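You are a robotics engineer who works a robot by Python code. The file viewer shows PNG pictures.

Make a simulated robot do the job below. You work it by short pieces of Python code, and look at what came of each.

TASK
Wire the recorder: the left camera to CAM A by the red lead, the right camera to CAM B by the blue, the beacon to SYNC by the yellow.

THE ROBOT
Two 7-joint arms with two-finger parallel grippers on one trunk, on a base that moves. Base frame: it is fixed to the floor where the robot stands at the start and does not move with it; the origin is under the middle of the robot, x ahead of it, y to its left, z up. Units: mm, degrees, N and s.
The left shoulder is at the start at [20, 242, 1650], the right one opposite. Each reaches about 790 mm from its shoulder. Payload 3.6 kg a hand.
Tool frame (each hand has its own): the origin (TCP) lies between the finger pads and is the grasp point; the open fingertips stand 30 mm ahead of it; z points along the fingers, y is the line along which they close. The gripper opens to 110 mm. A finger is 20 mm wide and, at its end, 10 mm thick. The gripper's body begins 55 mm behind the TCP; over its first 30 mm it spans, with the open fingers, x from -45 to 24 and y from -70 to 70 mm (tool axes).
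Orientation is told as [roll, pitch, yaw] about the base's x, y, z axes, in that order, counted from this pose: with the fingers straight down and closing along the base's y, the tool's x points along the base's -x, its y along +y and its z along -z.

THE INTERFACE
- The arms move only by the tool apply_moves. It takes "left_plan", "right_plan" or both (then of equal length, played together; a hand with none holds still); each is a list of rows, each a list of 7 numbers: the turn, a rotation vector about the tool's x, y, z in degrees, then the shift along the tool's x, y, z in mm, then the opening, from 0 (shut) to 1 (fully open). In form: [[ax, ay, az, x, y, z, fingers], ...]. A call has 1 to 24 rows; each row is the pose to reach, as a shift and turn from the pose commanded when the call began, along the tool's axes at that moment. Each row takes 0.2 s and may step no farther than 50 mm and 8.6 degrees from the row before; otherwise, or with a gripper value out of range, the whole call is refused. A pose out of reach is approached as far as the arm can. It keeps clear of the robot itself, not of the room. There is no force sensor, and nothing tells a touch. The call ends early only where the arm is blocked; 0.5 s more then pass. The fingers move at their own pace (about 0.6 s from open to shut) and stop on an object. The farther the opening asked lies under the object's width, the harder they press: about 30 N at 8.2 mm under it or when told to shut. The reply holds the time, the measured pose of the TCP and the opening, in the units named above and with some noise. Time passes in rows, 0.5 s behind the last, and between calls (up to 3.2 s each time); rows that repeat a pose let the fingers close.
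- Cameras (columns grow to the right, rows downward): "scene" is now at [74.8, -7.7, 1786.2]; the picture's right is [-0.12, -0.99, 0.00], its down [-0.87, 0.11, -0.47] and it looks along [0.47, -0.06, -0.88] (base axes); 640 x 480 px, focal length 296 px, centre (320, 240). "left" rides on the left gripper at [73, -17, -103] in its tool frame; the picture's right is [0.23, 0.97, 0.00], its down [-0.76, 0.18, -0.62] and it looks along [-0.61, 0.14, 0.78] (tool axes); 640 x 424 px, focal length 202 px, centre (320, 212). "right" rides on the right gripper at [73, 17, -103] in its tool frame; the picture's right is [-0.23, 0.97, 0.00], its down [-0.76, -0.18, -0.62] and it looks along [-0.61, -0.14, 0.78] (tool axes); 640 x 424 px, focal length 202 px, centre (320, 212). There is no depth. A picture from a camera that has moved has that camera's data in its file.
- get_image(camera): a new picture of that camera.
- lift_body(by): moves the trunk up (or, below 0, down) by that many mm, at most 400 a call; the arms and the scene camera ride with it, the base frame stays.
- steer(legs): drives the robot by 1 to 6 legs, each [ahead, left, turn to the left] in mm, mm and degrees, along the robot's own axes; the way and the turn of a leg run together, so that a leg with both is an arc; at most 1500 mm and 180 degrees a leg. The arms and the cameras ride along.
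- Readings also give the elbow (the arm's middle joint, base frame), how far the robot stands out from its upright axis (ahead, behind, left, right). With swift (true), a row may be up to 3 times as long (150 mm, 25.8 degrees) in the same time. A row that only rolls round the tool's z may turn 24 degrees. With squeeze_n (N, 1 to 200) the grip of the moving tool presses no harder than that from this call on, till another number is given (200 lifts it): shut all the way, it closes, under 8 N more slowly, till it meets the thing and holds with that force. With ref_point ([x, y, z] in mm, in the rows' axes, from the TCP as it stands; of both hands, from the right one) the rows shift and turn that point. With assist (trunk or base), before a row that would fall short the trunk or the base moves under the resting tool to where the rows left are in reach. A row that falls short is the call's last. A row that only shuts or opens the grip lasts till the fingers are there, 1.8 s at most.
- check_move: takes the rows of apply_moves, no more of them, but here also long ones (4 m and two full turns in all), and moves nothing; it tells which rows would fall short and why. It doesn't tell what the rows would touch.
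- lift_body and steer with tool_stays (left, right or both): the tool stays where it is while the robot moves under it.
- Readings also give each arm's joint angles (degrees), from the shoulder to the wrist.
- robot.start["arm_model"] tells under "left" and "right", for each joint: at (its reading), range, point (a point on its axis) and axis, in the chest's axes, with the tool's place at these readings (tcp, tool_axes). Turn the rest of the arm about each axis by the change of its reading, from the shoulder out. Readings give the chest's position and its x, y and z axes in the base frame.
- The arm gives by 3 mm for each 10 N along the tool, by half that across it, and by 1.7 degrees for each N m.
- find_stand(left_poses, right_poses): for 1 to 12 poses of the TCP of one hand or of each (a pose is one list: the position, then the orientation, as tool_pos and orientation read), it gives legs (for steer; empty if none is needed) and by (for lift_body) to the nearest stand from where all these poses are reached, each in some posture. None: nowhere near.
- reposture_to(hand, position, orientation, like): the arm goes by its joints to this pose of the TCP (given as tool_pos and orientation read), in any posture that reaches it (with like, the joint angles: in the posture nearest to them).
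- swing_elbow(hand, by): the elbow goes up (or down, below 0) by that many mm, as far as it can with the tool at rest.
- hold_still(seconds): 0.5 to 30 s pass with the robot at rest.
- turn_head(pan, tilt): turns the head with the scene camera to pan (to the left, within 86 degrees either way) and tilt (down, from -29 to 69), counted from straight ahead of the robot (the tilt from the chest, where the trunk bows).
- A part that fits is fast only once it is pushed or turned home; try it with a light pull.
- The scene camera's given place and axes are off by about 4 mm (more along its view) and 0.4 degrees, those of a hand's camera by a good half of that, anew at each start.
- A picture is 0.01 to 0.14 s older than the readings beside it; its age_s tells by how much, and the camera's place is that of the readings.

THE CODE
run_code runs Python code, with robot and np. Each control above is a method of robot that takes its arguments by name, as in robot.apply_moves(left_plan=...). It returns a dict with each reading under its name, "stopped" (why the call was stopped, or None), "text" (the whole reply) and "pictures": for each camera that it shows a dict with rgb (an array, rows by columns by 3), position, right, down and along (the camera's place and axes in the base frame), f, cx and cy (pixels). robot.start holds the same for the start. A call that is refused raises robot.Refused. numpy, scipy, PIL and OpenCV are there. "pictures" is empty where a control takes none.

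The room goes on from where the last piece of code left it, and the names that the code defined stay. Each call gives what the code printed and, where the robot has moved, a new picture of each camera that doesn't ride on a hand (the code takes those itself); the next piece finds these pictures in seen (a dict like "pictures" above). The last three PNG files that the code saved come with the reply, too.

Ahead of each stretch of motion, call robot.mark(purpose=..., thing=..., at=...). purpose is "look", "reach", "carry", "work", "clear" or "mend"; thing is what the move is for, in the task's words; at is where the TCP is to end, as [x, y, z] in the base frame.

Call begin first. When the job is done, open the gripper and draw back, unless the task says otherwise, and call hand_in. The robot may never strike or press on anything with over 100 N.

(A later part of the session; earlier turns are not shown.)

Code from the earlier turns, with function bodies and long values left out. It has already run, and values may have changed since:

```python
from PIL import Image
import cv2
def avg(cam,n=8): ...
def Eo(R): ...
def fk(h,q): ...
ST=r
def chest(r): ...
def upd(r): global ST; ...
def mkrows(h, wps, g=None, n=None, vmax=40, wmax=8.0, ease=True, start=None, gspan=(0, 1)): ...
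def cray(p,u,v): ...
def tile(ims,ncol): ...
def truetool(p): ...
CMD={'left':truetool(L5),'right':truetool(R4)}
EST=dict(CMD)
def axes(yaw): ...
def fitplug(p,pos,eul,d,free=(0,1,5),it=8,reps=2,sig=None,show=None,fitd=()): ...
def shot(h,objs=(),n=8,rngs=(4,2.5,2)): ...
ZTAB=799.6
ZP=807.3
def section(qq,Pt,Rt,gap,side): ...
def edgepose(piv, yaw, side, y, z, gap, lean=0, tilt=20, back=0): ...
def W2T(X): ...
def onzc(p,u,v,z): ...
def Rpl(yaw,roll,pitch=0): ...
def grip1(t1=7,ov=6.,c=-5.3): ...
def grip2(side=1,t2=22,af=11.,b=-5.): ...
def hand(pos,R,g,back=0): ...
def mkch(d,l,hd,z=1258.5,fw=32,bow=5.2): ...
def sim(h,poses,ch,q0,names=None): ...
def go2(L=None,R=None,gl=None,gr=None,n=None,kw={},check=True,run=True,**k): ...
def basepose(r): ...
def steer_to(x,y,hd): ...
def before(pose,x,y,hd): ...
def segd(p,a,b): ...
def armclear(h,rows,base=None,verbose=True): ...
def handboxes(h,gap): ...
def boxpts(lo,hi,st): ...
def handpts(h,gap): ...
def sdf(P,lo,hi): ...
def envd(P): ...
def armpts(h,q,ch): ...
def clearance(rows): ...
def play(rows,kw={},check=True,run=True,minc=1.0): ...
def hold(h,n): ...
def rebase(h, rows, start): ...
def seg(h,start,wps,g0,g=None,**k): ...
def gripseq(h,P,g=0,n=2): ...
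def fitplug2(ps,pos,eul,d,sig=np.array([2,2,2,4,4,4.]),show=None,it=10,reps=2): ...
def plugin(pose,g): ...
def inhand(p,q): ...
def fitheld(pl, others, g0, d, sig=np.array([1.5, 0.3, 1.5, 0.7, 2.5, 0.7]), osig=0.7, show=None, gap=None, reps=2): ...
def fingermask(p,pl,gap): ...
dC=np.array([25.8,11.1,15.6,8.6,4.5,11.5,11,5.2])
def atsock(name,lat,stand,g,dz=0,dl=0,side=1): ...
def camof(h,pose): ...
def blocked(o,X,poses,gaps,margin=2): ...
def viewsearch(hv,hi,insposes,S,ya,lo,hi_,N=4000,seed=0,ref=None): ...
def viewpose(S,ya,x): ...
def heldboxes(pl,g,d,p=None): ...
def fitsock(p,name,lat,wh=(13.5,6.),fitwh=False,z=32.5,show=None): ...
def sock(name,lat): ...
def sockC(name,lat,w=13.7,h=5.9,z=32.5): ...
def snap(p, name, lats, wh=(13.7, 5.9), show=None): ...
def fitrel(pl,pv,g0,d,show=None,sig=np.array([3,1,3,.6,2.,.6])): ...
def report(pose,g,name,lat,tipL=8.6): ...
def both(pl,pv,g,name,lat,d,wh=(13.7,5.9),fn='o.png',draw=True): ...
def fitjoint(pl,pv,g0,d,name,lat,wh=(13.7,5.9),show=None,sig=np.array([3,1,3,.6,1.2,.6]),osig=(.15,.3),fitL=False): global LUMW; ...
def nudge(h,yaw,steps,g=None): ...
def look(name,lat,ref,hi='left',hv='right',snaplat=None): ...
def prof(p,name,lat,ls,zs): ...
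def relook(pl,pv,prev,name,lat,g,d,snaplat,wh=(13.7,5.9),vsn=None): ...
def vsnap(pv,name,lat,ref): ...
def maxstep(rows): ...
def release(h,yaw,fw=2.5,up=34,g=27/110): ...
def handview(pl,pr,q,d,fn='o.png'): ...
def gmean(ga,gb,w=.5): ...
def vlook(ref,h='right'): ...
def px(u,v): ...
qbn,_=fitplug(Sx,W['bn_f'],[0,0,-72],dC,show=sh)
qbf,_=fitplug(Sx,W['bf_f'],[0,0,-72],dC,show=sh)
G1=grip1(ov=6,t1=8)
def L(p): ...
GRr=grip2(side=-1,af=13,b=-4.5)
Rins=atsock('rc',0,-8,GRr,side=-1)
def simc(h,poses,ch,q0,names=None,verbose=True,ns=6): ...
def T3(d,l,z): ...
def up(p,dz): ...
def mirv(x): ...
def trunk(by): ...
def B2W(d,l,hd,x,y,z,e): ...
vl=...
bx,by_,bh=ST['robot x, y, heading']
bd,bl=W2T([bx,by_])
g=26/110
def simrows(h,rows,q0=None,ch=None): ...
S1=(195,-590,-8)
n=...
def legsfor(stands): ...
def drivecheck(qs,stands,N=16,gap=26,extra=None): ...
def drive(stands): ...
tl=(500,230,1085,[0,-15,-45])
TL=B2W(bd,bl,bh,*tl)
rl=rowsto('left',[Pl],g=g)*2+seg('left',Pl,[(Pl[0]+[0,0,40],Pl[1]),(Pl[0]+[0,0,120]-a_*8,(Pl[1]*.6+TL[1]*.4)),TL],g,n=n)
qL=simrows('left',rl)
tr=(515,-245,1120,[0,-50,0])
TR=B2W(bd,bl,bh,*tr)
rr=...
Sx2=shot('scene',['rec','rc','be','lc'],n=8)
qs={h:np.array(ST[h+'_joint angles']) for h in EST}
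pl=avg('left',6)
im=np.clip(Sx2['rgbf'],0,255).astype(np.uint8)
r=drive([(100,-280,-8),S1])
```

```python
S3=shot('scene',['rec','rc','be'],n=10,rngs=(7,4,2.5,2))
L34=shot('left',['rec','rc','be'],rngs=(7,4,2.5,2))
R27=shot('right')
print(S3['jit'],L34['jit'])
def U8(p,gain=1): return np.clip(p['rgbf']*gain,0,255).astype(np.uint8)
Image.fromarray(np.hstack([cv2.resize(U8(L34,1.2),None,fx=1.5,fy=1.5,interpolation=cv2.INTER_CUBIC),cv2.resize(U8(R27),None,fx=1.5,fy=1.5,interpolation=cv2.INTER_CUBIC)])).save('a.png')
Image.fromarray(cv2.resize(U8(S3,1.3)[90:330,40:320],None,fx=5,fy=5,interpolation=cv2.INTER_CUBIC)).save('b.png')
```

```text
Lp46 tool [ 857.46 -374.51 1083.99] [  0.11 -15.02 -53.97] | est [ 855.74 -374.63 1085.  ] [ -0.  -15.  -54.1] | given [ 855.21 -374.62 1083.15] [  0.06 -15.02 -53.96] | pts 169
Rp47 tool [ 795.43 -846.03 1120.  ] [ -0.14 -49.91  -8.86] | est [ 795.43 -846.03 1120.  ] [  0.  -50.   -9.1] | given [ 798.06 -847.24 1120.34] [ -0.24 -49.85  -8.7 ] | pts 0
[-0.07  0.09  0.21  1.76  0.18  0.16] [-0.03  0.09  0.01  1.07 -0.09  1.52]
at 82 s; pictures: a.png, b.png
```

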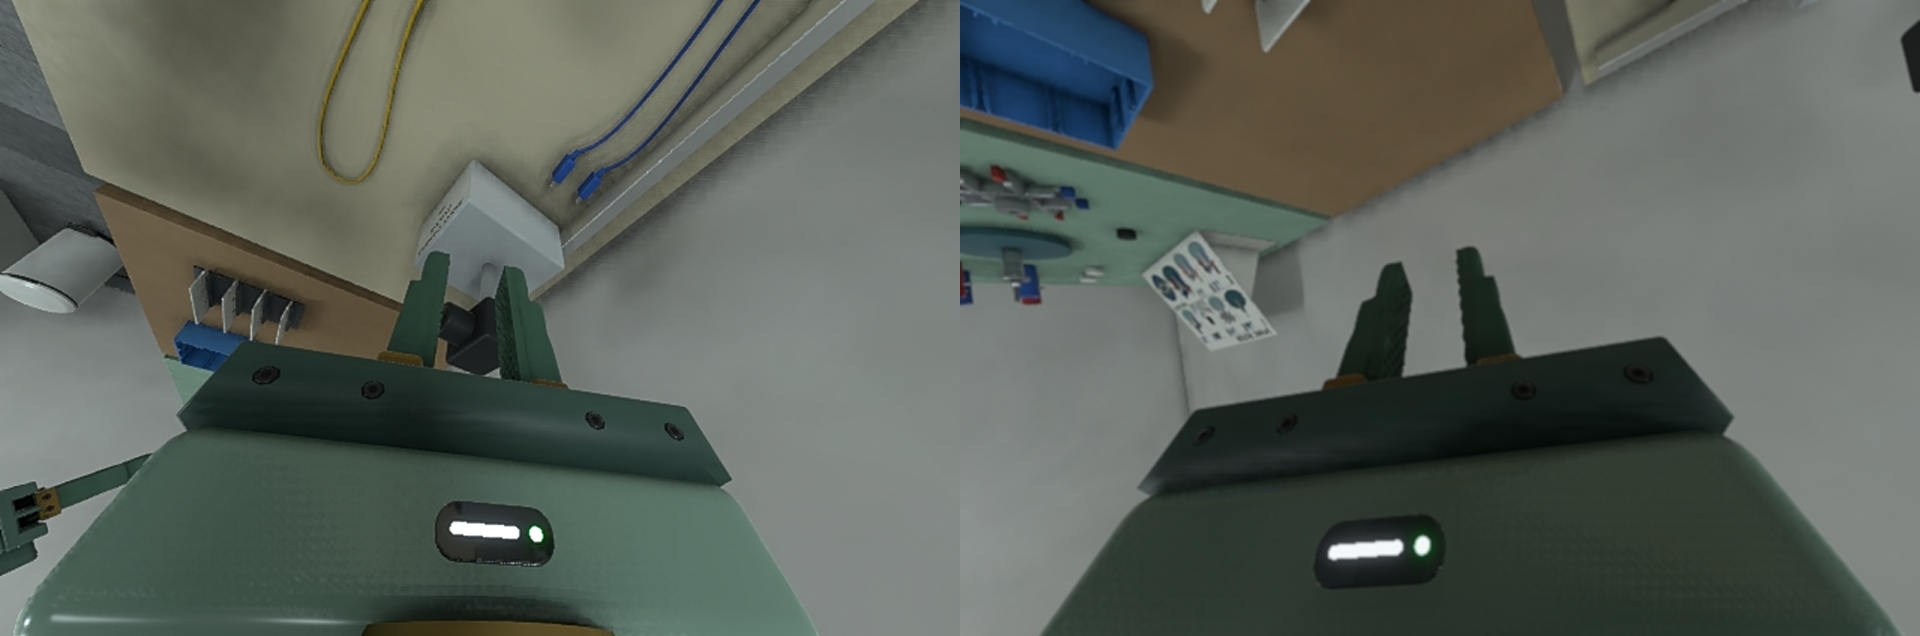

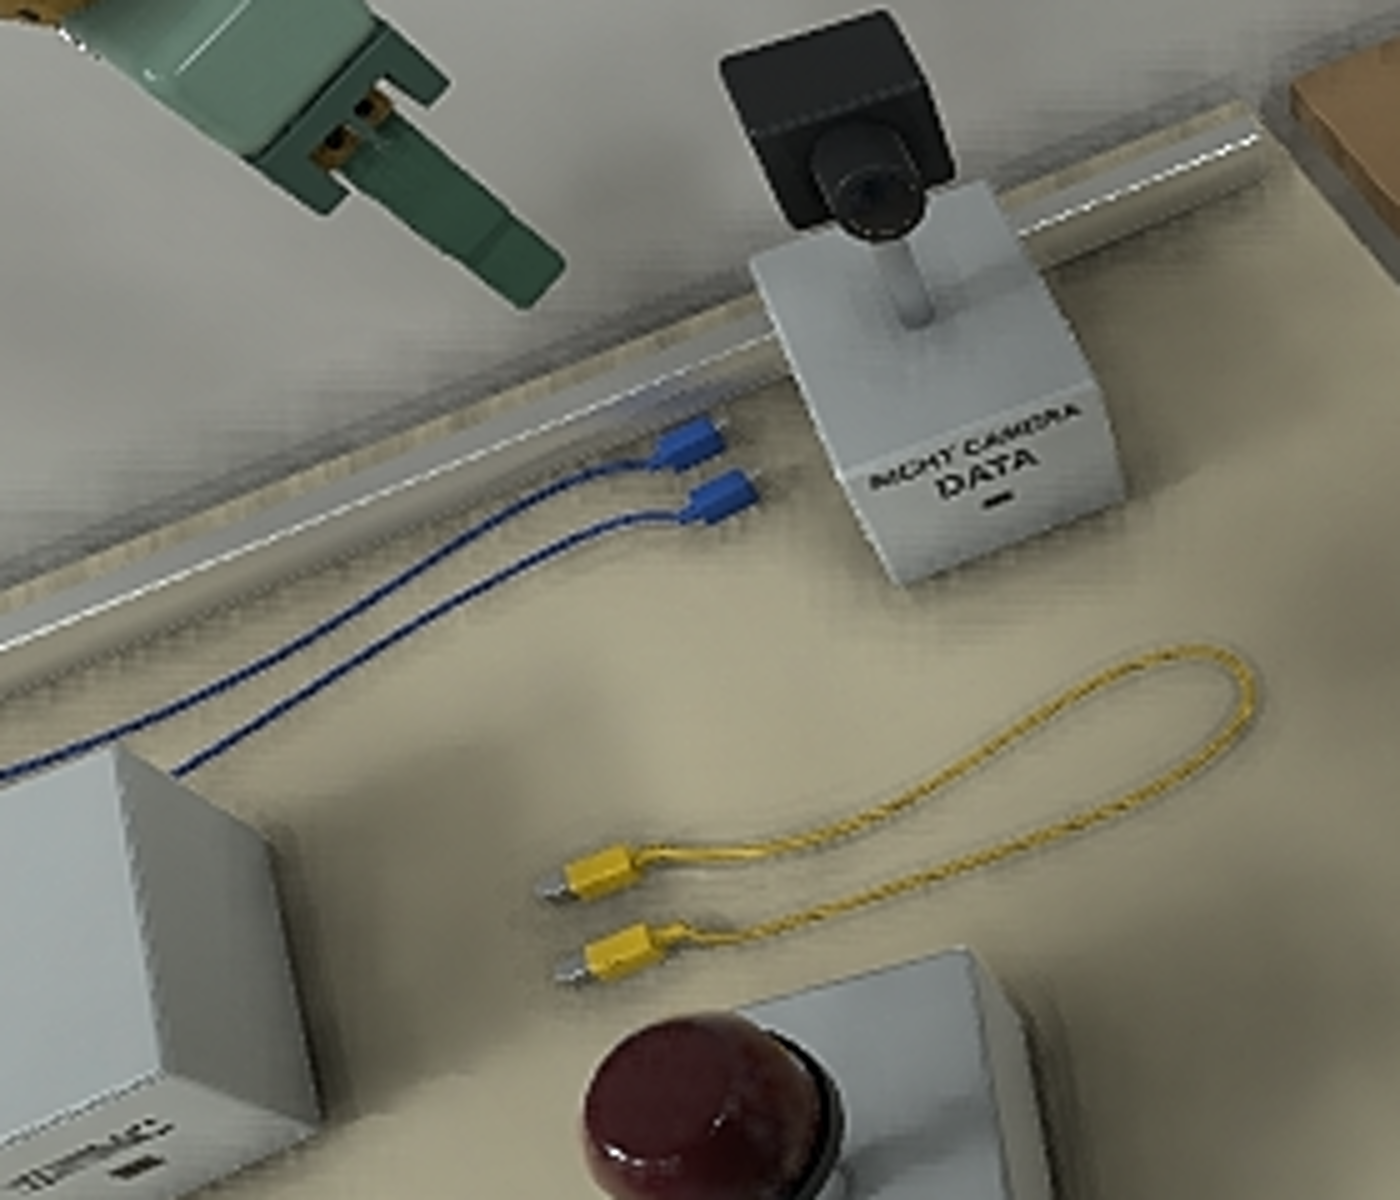

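```python
sh=[]
qbn=fitplug2([L34,S3],qbn[:3],[0,0,qbn[5]],dC,sig=np.array([5,5,1.5,4,4,6.]),show=sh,reps=3)
qbf=fitplug2([L34,S3],qbf[:3],[0,0,qbf[5]],dC,sig=np.array([5,5,1.5,4,4,6.]),show=sh,reps=3)
Image.fromarray(tile(sh,4)).save('a.png')
print(W2T(qbn),W2T(qbf))
# rail: highlight edge from both pictures
def plane(p,a,b):
    o,d1=cray(p,*a);_,d2=cray(p,*b);n=np.cross(d1,d2);return o,n/np.linalg.norm(n)
def sp(u,v): return 40+u/5,90+v/5
oA,nA=plane(S3,sp(0,648),sp(770,338))
Image.fromarray(cv2.resize(U8(L34,1.3)[0:200,340:600],None,fx=5,fy=5,interpolation=cv2.INTER_CUBIC)).save('b.png')
```

```text
plug [ 976.03 -373.3   804.83    5.32   -3.66  -71.98] sd [0.49 0.26 0.7  1.67 1.69 1.03] rms 2.79
plug [1014.61 -359.26  804.36    6.44    1.88  -68.17] sd [0.58 0.27 0.75 1.82 1.32 0.97] rms 2.54
[ 856.04 -599.28] [ 896.87 -595.04]
at 82 s; pictures: a.png, b.png
```

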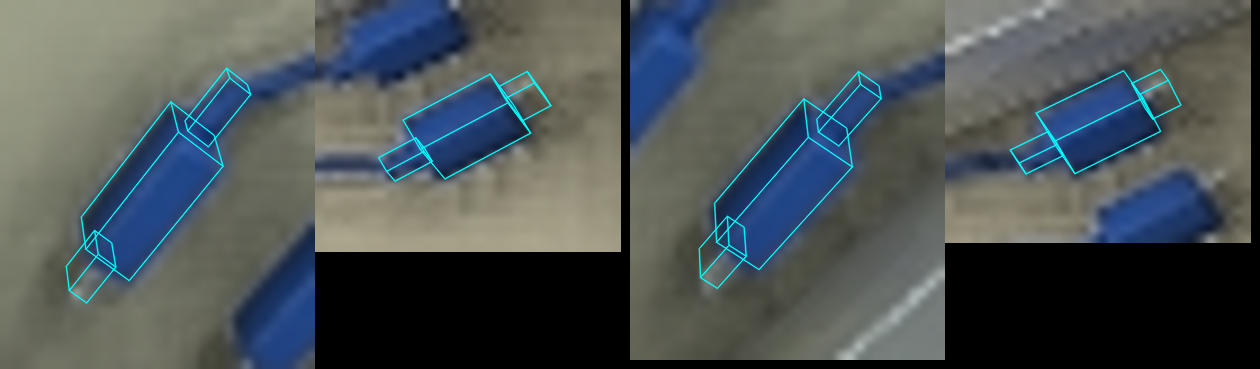

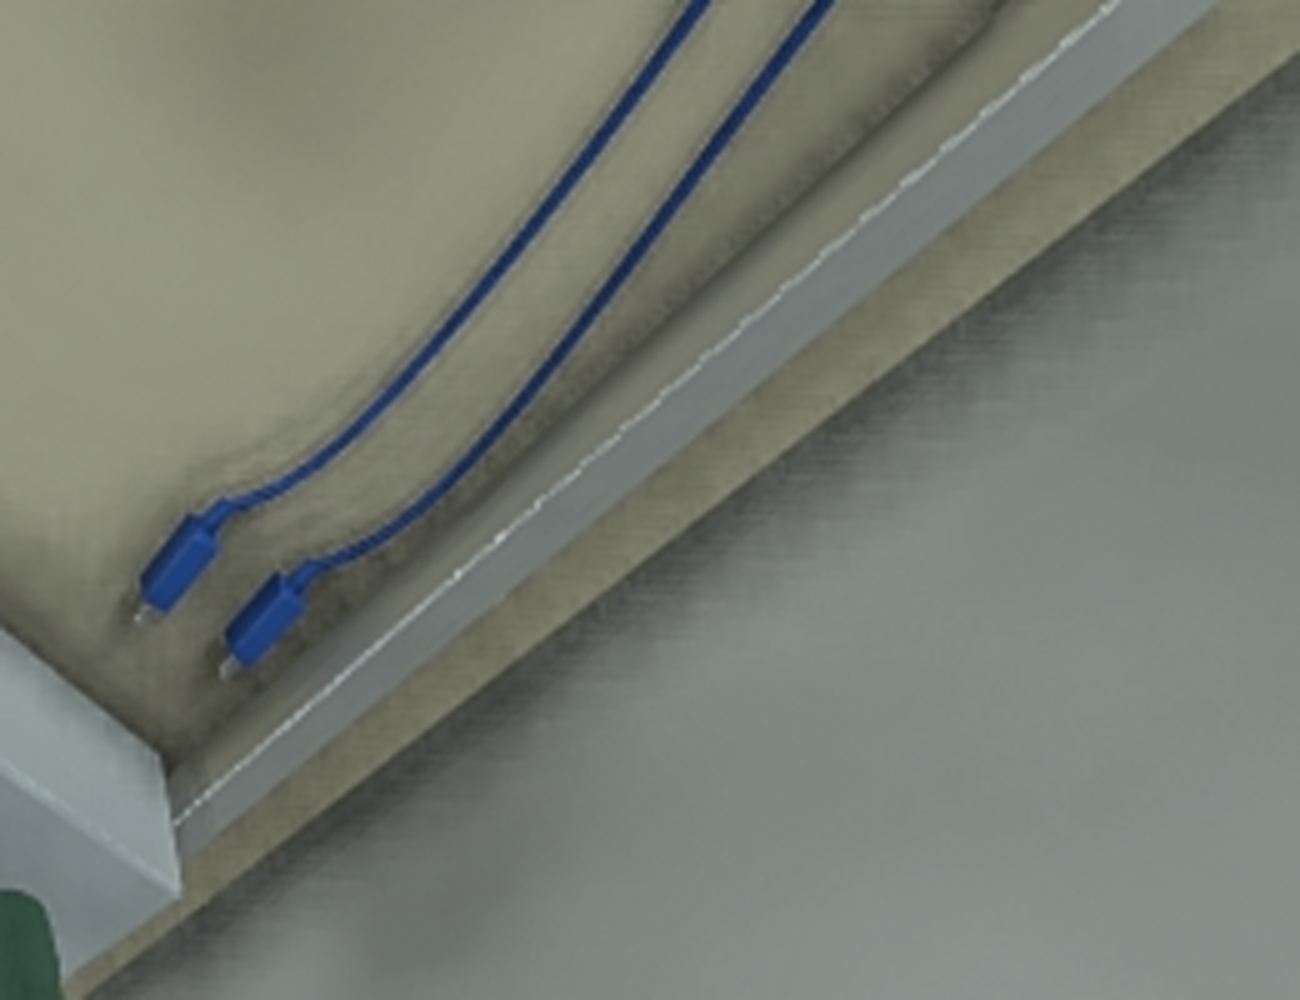

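```python
def lp(u,v): return 340+u/5,v/5
def line2(A,B,ls=(-600,-450)):
    (o1,n1),(o2,n2)=A,B;out=[]
    for l in ls:
        X=np.linalg.solve(np.array([n1,n2,[-.243,.970,0]]),[n1@o1,n2@o2,l]);out.append(np.r_[W2T(X),X[2]])
    return np.array(out)
print('highlight',line2((oA,nA),plane(L34,lp(176,824),lp(1115,5))))
print('top back',line2(plane(S3,sp(0,618),sp(765,312)),plane(L34,lp(183,872),lp(1220,0))))
print('table back',line2(plane(S3,sp(0,590),sp(755,290)),plane(L34,lp(85,995),lp(1300,50))))
print('foot',[W2T(onzc(L34,*lp(*x),ZTAB)) for x in [(170,772),(600,375),(990,28)]])
print('back',[W2T(onzc(L34,*lp(*x),ZTAB)) for x in [(85,995),(1300,50)]])
```

```text
highlight [[ 932.89 -600.    813.48]
 [ 926.02 -450.    817.6 ]]
top back [[ 959.27 -600.    806.76]
 [ 947.16 -450.    814.97]]
table back [[ 994.18 -600.    792.3 ]
 [ 988.52 -450.    794.49]]
foot [array([ 921.48, -652.41]), array([ 916.91, -472.73]), array([ 917.34, -381.07])]
back [array([ 992.92, -781.74]), array([ 981.54, -340.62])]
at 82 s; pictures: none, as the robot has not moved
```

```python
EST['left']=truetool(L34)
def liftby(by,**k):
    r=robot.lift_body(by=by,**k);upd(r)
    for D in (CMD,EST):
        for h in D:
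            if not k: D[h]=(D[h][0]+[0,0,by],D[h][1])
    for h in('left','right'): print(h,r[h+'_tool_pos'],EST[h][0],r[h+'_orientation'],Eo(EST[h][1]),r[h+'_joint angles'],W2T(r[h+'_elbow']),r[h+'_elbow'][2])
    c=chest(r);print('chest',c[0],W2T(c[0]),'bow',np.degrees(np.arcsin(-c[1][2,0])),r['stopped'],r['robot x, y, heading'],r['stands out'])
    return r
robot.mark(purpose='reach',thing='blue lead, near plug (lean in)',at=[float(v) for v in EST['left'][0]+[0,0,-80]])
r=liftby(-80)
```

```text
left [854.4, -375.9, 1004.0] [ 857.46 -374.51 1003.99] [0.3, -14.9, -53.9] [  0.11 -15.02 -53.97] [80.5, 53.1, -64.5, 110.7, 115.3, -108.1, 43.7] [ 632.2  -260.23] 1124.0
right [797.4, -847.9, 1042.5] [ 795.43 -846.03 1040.  ] [-0.2, -50.1, -8.8] [  0.  -50.   -9.1] [38.6, 30.4, -17.0, 132.9, 66.4, -127.5, 78.0] [  253.33 -1038.88] 954.2
chest [ 380.7 -533.3 1179.1] [ 239.69 -609.81] bow 8.829811528674899 None [325.1, -522.3, -9.0] [544.0, 304.0, 549.0, 463.0]
at 84 s; pictures: scene
```

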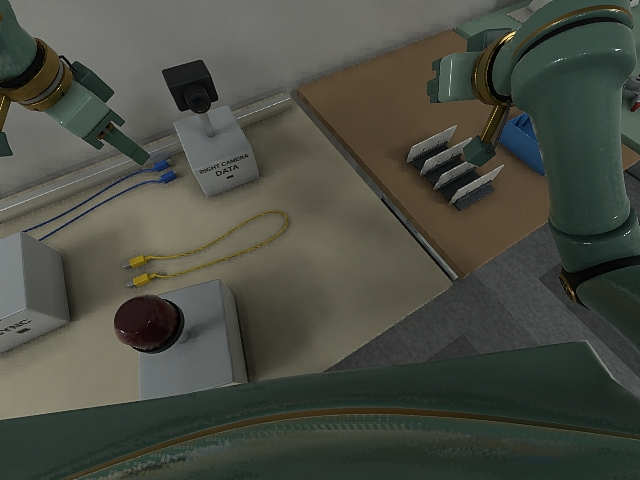

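```python
L35=shot('left',['rc'],rngs=(5,3,2));S4=shot('scene',['rec','rc','be'],n=8,rngs=(6,4,2.5,2))
EST['left']=truetool(L35)
sh=[]
qbn,_=fitplug(L35,np.r_[qbn[:2],ZP],[0,0,qbn[5]],dC,show=sh)
qbf,_=fitplug(L35,np.r_[qbf[:2],ZP],[0,0,qbf[5]],dC,show=sh)
Image.fromarray(tile(sh,2)).save('a.png')
pn=hand(qbn[:3],Rpl(qbn[5],0),G1);pf=hand(qbf[:3],Rpl(qbf[5],0),G1)
ch=chest(ST)
HO=T3(690,-660,925);yh=-5
hl=hand(HO,Rpl(yh,-45),G1);hr=hand(HO,Rpl(yh,-45),GRr)
cur=lambda h:(EST[h][0],Eo(EST[h][1]))
simc('left',[cur('left'),up(pn,45),pn,up(pn,90),hl,vl,up(pf,45),pf],ch,ST['left_joint angles'],['start','above','pick','lift','HO','view','abovef','pickf'],ns=4)
simc('right',[cur('right'),hr,atsock('rc',0,40,GRr,side=-1),Rins],ch,ST['right_joint angles'],['start','HO','pre','ins'],ns=4)
PA=hand(qbn[:3],Rpl(qbn[5],0),G1,back=42)
rl=mkrows('left',[(PA[0]+[-25,8,60],(PA[1]*.75+cur('left')[1]*.25)),PA],g=22/110,start=EST['left'])
play({'left':rl},run=False)
```

```text
Lp48 tool [ 858.04 -375.38 1004.18] [  0.19 -15.07 -53.96] | est [ 857.46 -374.51 1003.99] [  0.11 -15.02 -53.97] | given [ 855.76 -375.16 1003.94] [  0.16 -14.99 -53.95] | pts 137
plug [ 974.69 -373.12  807.3     0.      0.    -70.53] sd [0.22 0.19 0.59] rms 3.05 
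plug [1012.65 -359.53  807.3     0.      0.    -69.49] sd [0.25 0.21 0.67] rms 2.89 
   l start  [ 741. -573.] z1004 [  0. -15. -54.] q [  80.   53.  -64.  110.  115. -108.   43.] err 0 elb [ 630. -261.] 1122 clr 132 be
   l above  [ 855. -598.] z878 [  0.  -8. -71.] q [  74.   31.  -64.   63.  102. -102.   -3.] err 0 elb [ 646. -369.] 1071 clr 60 rc
   l pick   [ 855. -598.] z833 [  0.  -8. -71.] q [ 71.  29. -64.  58.  97. -96.  -9.] err 0 elb [ 639. -378.] 1053 clr 46 rc
   l lift   [ 855. -598.] z923 [  0.  -8. -71.] q [  79.   33.  -64.   66.  108. -108.    2.] err 0 elb [ 652. -363.] 1092 clr 51 rc
   l HO     [ 695. -643.] z943 [-45.  -6.   1.] q [ 60.  54. -60. 110. 109. -64.  68.] err 0 elb [ 600. -242.] 1061 clr 88 rc
   l view   [ 722. -532.] z898 [-24.  -9.   5.] q [ 60.  66. -64. 114.  98. -73.  76.] err 0 elb [ 576. -193.] 1092 clr 131 be
   l abovef [ 895. -594.] z878 [  0.  -8. -69.] q [ 79.  25. -66.  45. 102. -99. -14.] err 0 elb [ 653. -406.] 1089 clr 41 wall
   l pickf  [ 895. -594.] z833 [  0.  -8. -69.] q [ 76.  21. -66.  37.  99. -92. -22.] err 0 elb [ 646. -423.] 1073 clr 41 wall
   r start  [  566. -1014.] z1040 [  0. -50.  -9.] q [  38.   30.  -17.  133.   66. -128.   78.] err 0 elb [  252. -1040.] 952 clr 104 table
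   r HO     [ 654. -662.] z939 [ 47. -15. -21.] q [ 34.  -6. -39. 106.  56. -97.  86.] err 0 elb [ 321. -849.] 906 clr 59 table
   r pre    [ 686. -695.] z858 [ -0. -22.  11.] q [  49.  -10.  -54.   80.   52. -114.   76.] err 0 elb [ 386. -850.] 957 clr 74 table
   r ins    [ 734. -698.] z858 [ -0. -22.  11.] q [  57.  -14.  -54.   64.   51. -103.   68.] err 0 elb [ 416. -839.] 992 clr 73 rc
clear {'l:table': 43.9, 'l:rc': 29.9} {'left': array([  73.,   32.,  -63.,   64.,  102., -102.,   -3.])}
7 every row is in reach
at 84 s; pictures: scene, a.png
```

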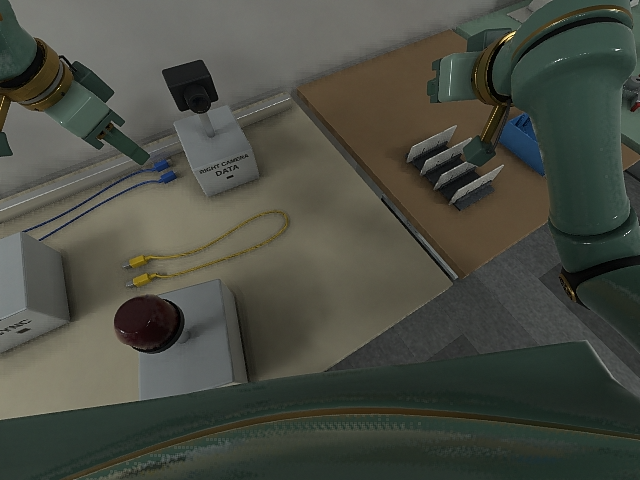

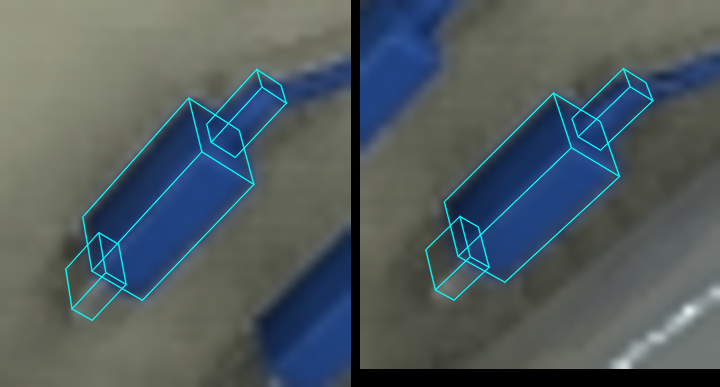

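```python
robot.mark(purpose='reach',thing='blue lead, near plug',at=[float(v) for v in PA[0]])
r=play({'left':rl})
L36=shot('left',['rc'])
sh=[]
q1,_=fitplug(L36,np.r_[qbn[:2],ZP],[0,0,qbn[5]],dC,show=sh)
q1b=fitplug2([L36,L35,S4],q1[:3],q1[3:],dC,sig=np.array([3,3,2,4,4,4.]),show=sh)
q2,_=fitplug(L36,np.r_[qbf[:2],ZP],[0,0,qbf[5]],dC,show=sh)
Image.fromarray(tile(sh,3)).save('a.png')
Image.fromarray(cv2.resize(U8(L36,1.3)[0:260,180:560],None,fx=4,fy=4,interpolation=cv2.INTER_CUBIC)).save('b.png')
```

```text
clear {'l:table': 43.9, 'l:rc': 29.9} {'left': array([  73.,   32.,  -63.,   64.,  102., -102.,   -3.])}
t 85.6 left [969.6, -364.0, 870.8] [-0.3, -7.7, -70.8] gap 22.5 q [72.6, 32.4, -62.8, 64.9, 101.6, -102.8, -2.9] elb [713.7, -195.8, 1065.6] chest [382.1, -533.3, 1179.6] stopped None
Lp50 tool [ 973.44 -364.87  872.57] [ -0.13  -7.71 -70.58] | est [ 972.49 -366.88  874.62] [ -0.    -8.   -70.53] | given [ 972.02 -364.82  871.81] [ -0.3   -7.76 -70.64] | pts 69
plug [ 975.3  -372.89  807.3     0.      0.    -70.51] sd [0.1  0.11 0.23] rms 3.26 
plug [ 975.68 -373.19  806.67    2.43   -1.64  -70.36] sd [0.12 0.12 0.28 0.39 0.82 0.27] rms 3.23
plug [1013.31 -358.96  807.3     0.      0.    -69.87] sd [0.11 0.1  0.29] rms 2.88
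at 86 s; pictures: scene, a.png, b.png
```

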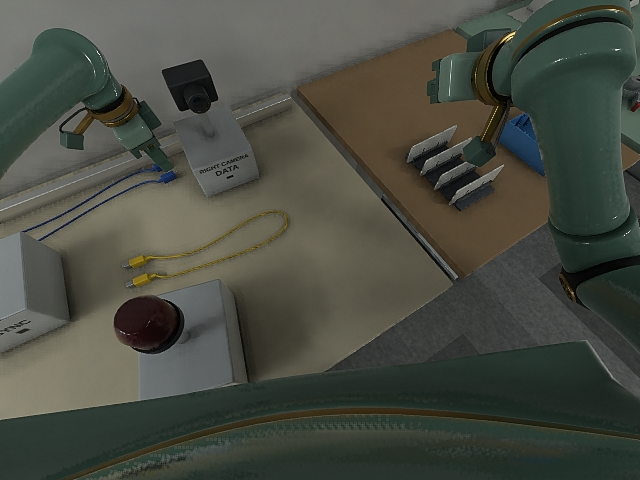

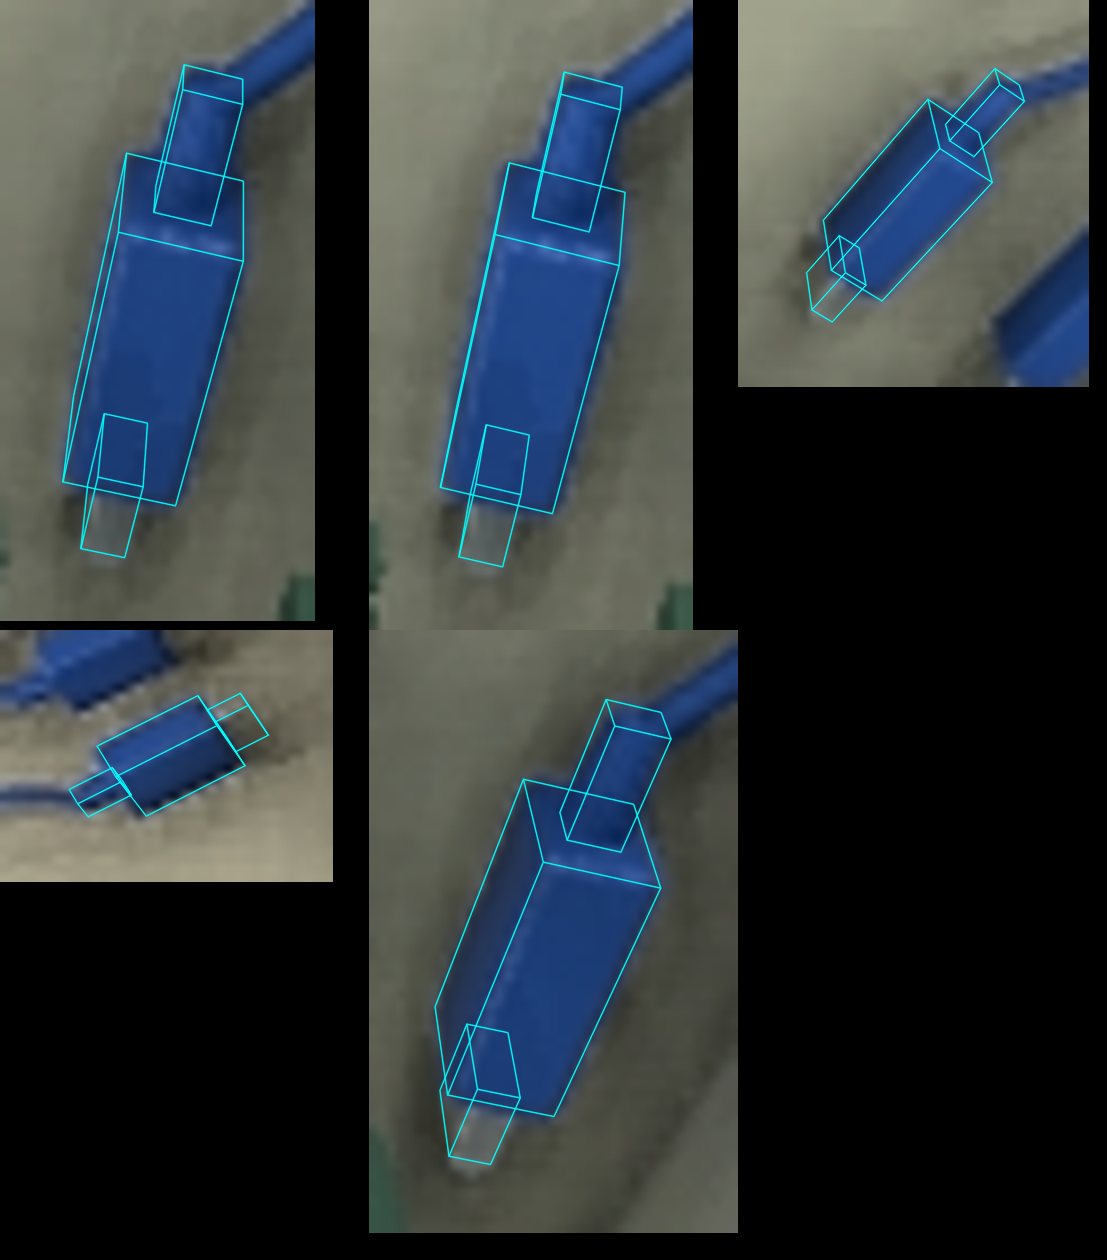

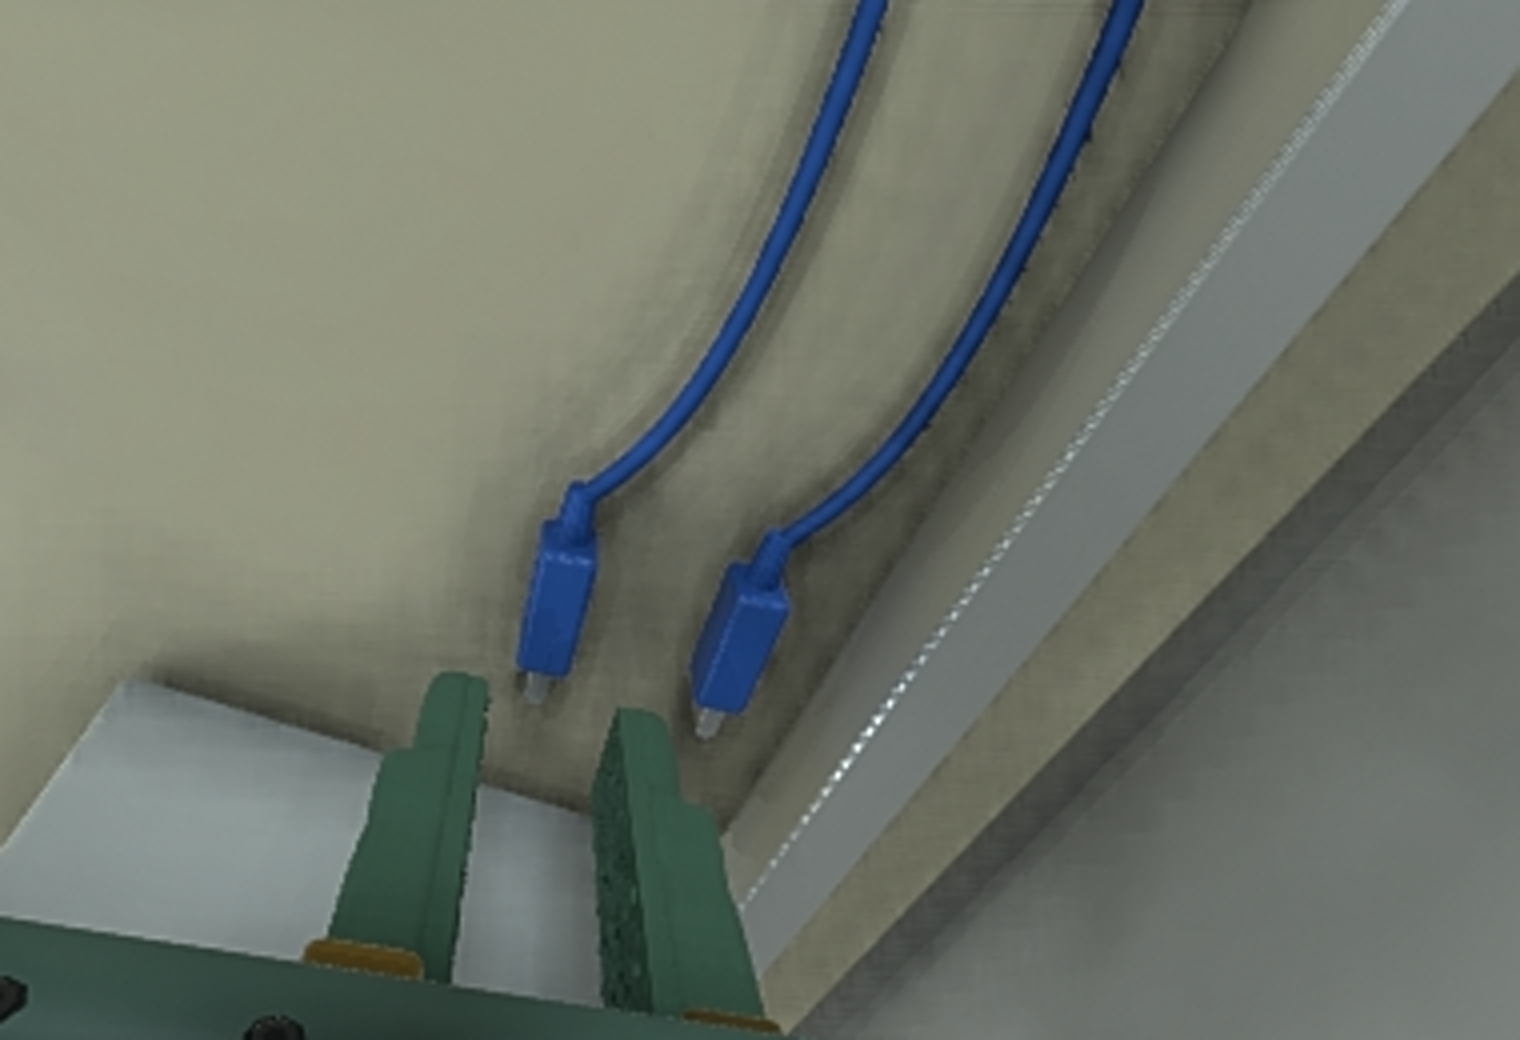

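```python
EST['left']=truetool(L36)
G1b=grip1(ov=6,t1=8,c=-4.6)
Pp=hand(q1[:3],Rpl(q1[5],0),G1b)
robot.mark(purpose='reach',thing='blue lead, near plug',at=[float(v) for v in Pp[0]])
r=play({'left':gripseq('left',Pp,n=3)})
L37=shot('left',['rc'])
sh=[]
q3,_=fitplug(L37,q1[:3],q1[3:],dC,free=(0,1,3,4,5),show=sh,sig=np.array([2,2,3,3,3.]))
q4,_=fitplug(L37,np.r_[q2[:2],ZP],[0,0,q2[5]],dC,show=sh)
Image.fromarray(tile(sh,3)).save('a.png')
Image.fromarray(cv2.resize(U8(L37,1.3)[0:260,180:560],None,fx=4,fy=4,interpolation=cv2.INTER_CUBIC)).save('b.png')
```

```text
clear {'l:table': 3.0, 'l:rc': 8.6, 'l:arm': 46.5} {'left': array([ 70.,  29., -63.,  59.,  97., -96.,  -8.])}
t 87.2 left [970.8, -373.8, 833.1] [0.0, -7.9, -70.2] gap 11.1 q [69.6, 29.5, -62.8, 60.5, 96.6, -96.9, -6.7] elb [712.1, -207.6, 1050.7] chest [382.2, -533.3, 1179.6] stopped None
Lp51 tool [ 975.01 -372.91  834.59] [  0.05  -8.07 -70.37] | est [ 975.04 -372.16  833.73] [ -0.    -8.   -70.51] | given [ 972.86 -373.19  833.66] [  0.11  -8.04 -70.26] | pts 55
plug [ 975.24 -372.84  807.3    -0.5    -0.32  -70.94] sd [0.12 0.19 0.51 1.02 0.27] rms 3.98 
plug [1014.04 -358.7   807.3     0.      0.    -69.48] sd [0.08 0.08 0.23] rms 3.07
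at 87 s; pictures: scene, a.png, b.png
```

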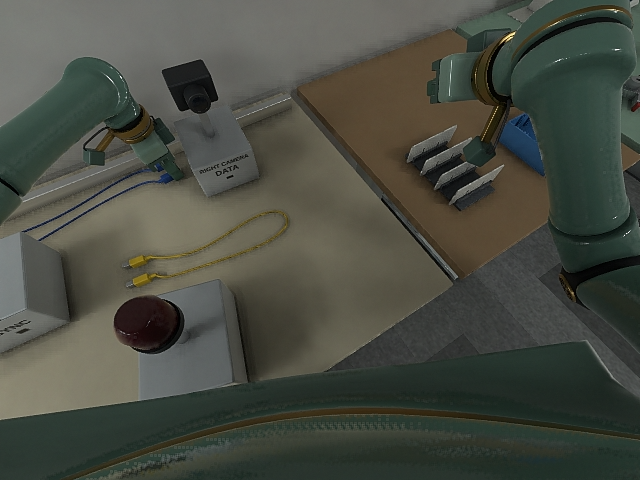

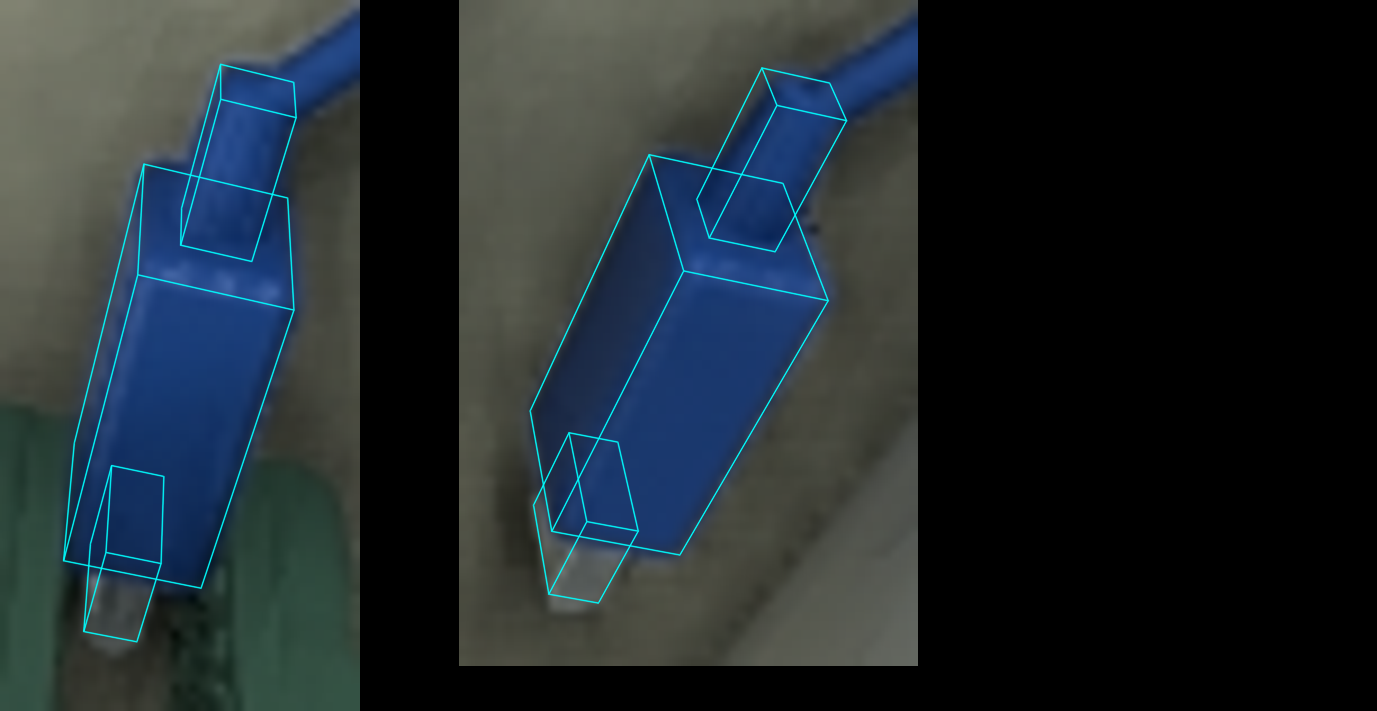

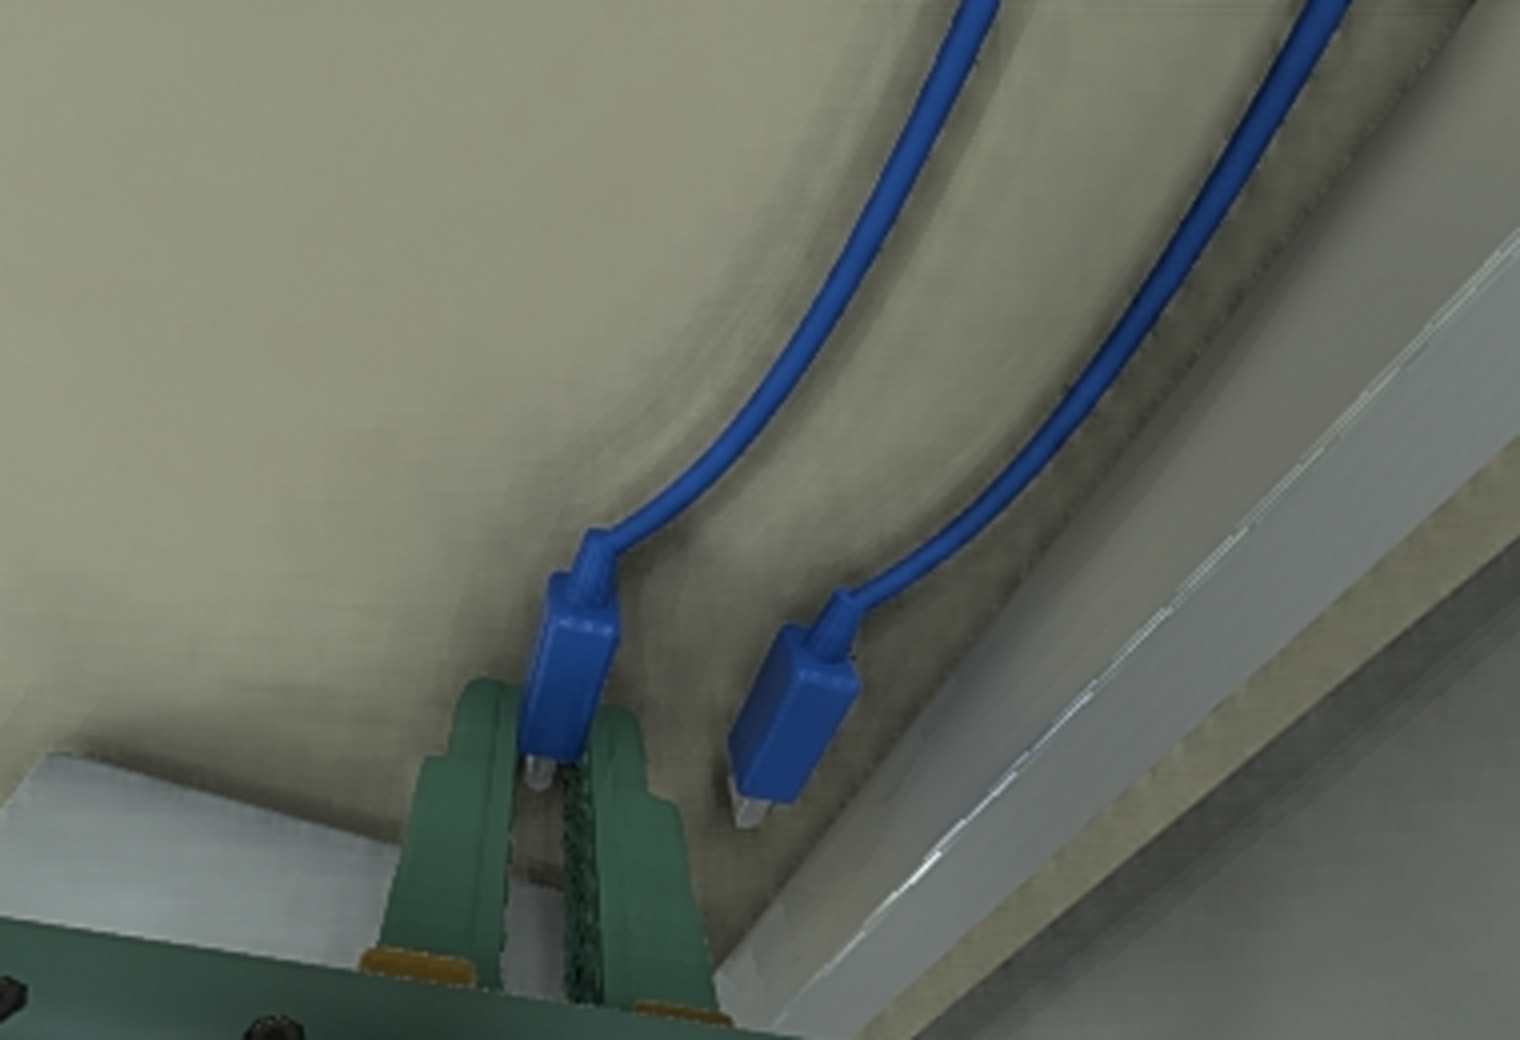

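```python
def inhand(p,q):
    Pt,Rt=truetool(p);R=Rpl(q[5],q[3],q[4]);return R.T@(Pt-q[:3]),R.T@Rt
gP=inhand(L37,q3);print(gP[0],Eo(gP[1]),G1b[0])
EST['left']=truetool(L37)
HO=T3(695,-645,920);yh=-5;RH=Rpl(yh,-45)
hl=hand(HO,RH,gP);GRr=grip2(side=-1,af=13.5,b=-4.2)
hr=hand(HO,RH,GRr,back=28);hr2=hand(HO,RH,GRr,back=110)
Pl=cur('left');ap=axes(q3[5])[0]
w1=(Pl[0]+[0,0,35]-ap*4,Pl[1]);w2=(T3(800,-590,935),Pl[1]*.65+hl[1]*.35)
n=14
rl=mkrows('left',[w1,w2,hl],start=EST['left'],n=n)
Pr=cur('right')
rr=mkrows('right',[(hr2[0]+[0,-20,0],hr2[1]*.75+Pr[1]*.25),hr],g=26/110,start=EST['right'],n=n)
print(hl,hr,maxstep(rl),maxstep(rr))
play({'left':rl,'right':rr},run=False)
```

```text
[ 0.14 -0.49 27.28] [ 0.57 -7.76  0.5 ] [-0.77  0.   26.43]
(array([ 832.67, -437.9 ,  939.64]), array([-44.66,  -5.12,   0.86])) (array([ 784.18, -485.34,  952.54]), array([ 47.16, -15.36, -20.94])) (np.float64(31.50092456689034), np.float64(7.111492426217572)) (np.float64(31.67149784337873), np.float64(5.195945189583421))
clear {'l:table': 18.6, 'l:rc': 24.3, 'l:arm': 50.4, 'r:be': 54.8, 'hands': 13.3} {'left': array([ 59.,  56., -58., 110., 111., -65.,  66.]), 'right': array([ 36.,  -4., -42., 110.,  59., -99.,  92.])}
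14 every row is in reach
at 87 s; pictures: scene
```

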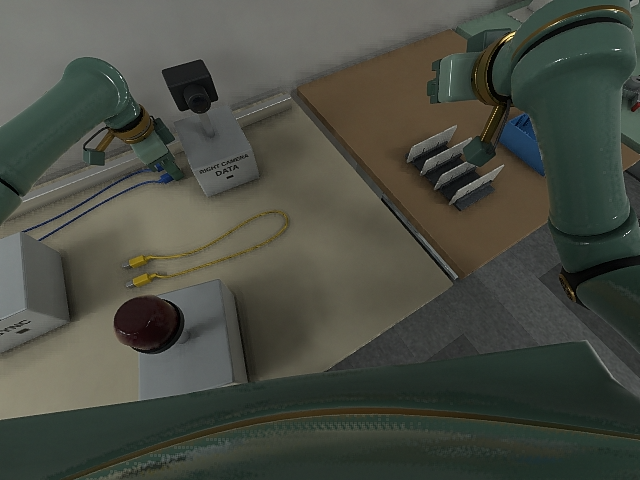

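```python
robot.mark(purpose='carry',thing='blue lead plug to the hand-over, for the right camera',at=[float(v) for v in hl[0]])
r=play({'left':rl,'right':rr})
L38=shot('left',['rc'],rngs=(5,3,2));R28=shot('right',['rc','rec'],rngs=(7,4,2.5,2))
P_,e_=plugin(truetool(L38),gP);print(P_,e_)
Image.fromarray(np.hstack([cv2.resize(U8(L38,1.2),None,fx=1.5,fy=1.5,interpolation=cv2.INTER_CUBIC),cv2.resize(U8(R28),None,fx=1.5,fy=1.5,interpolation=cv2.INTER_CUBIC)])).save('a.png')
handview(L38,R28,np.r_[P_,e_],dC)
```

```text
clear {'l:table': 18.6, 'l:rc': 24.3, 'l:arm': 50.4, 'r:be': 54.8, 'hands': 13.3} {'left': array([ 59.,  56., -58., 110., 111., -65.,  66.]), 'right': array([ 36.,  -4., -42., 110.,  59., -99.,  92.])}
t 91.1 left [829.4, -437.4, 938.1] [-44.5, -5.2, 0.5] gap 11.1 q [57.4, 55.8, -56.5, 110.7, 110.1, -66.0, 66.3] elb [631.5, -79.5, 1056.0] chest [382.6, -533.7, 1179.6] stopped None
t 91.1 right [782.2, -487.6, 951.0] [46.9, -15.5, -20.5] gap 24.7 q [38.6, 0.1, -45.4, 110.7, 60.3, -96.5, 94.5] elb [536.9, -783.0, 912.7] chest [382.6, -533.7, 1179.6] stopped None
Lp52 tool [ 831.68 -438.67  939.41] [-44.72  -5.19   0.61] | est [ 832.67 -437.9   939.64] [-44.66  -5.12   0.86] | given [ 830.61 -439.03  939.34] [-44.72  -5.33   0.56] | pts 61
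Rp53 tool [ 782.95 -490.13  956.78] [ 46.86 -15.69 -20.62] | est [ 784.18 -485.34  952.54] [ 47.16 -15.36 -20.94] | given [ 783.48 -487.25  950.41] [ 46.86 -15.45 -20.6 ] | pts 84
[ 829.83 -457.54  919.79] [-45.05  -0.07  -5.25]
at 91 s; pictures: scene, a.png, o.png
```

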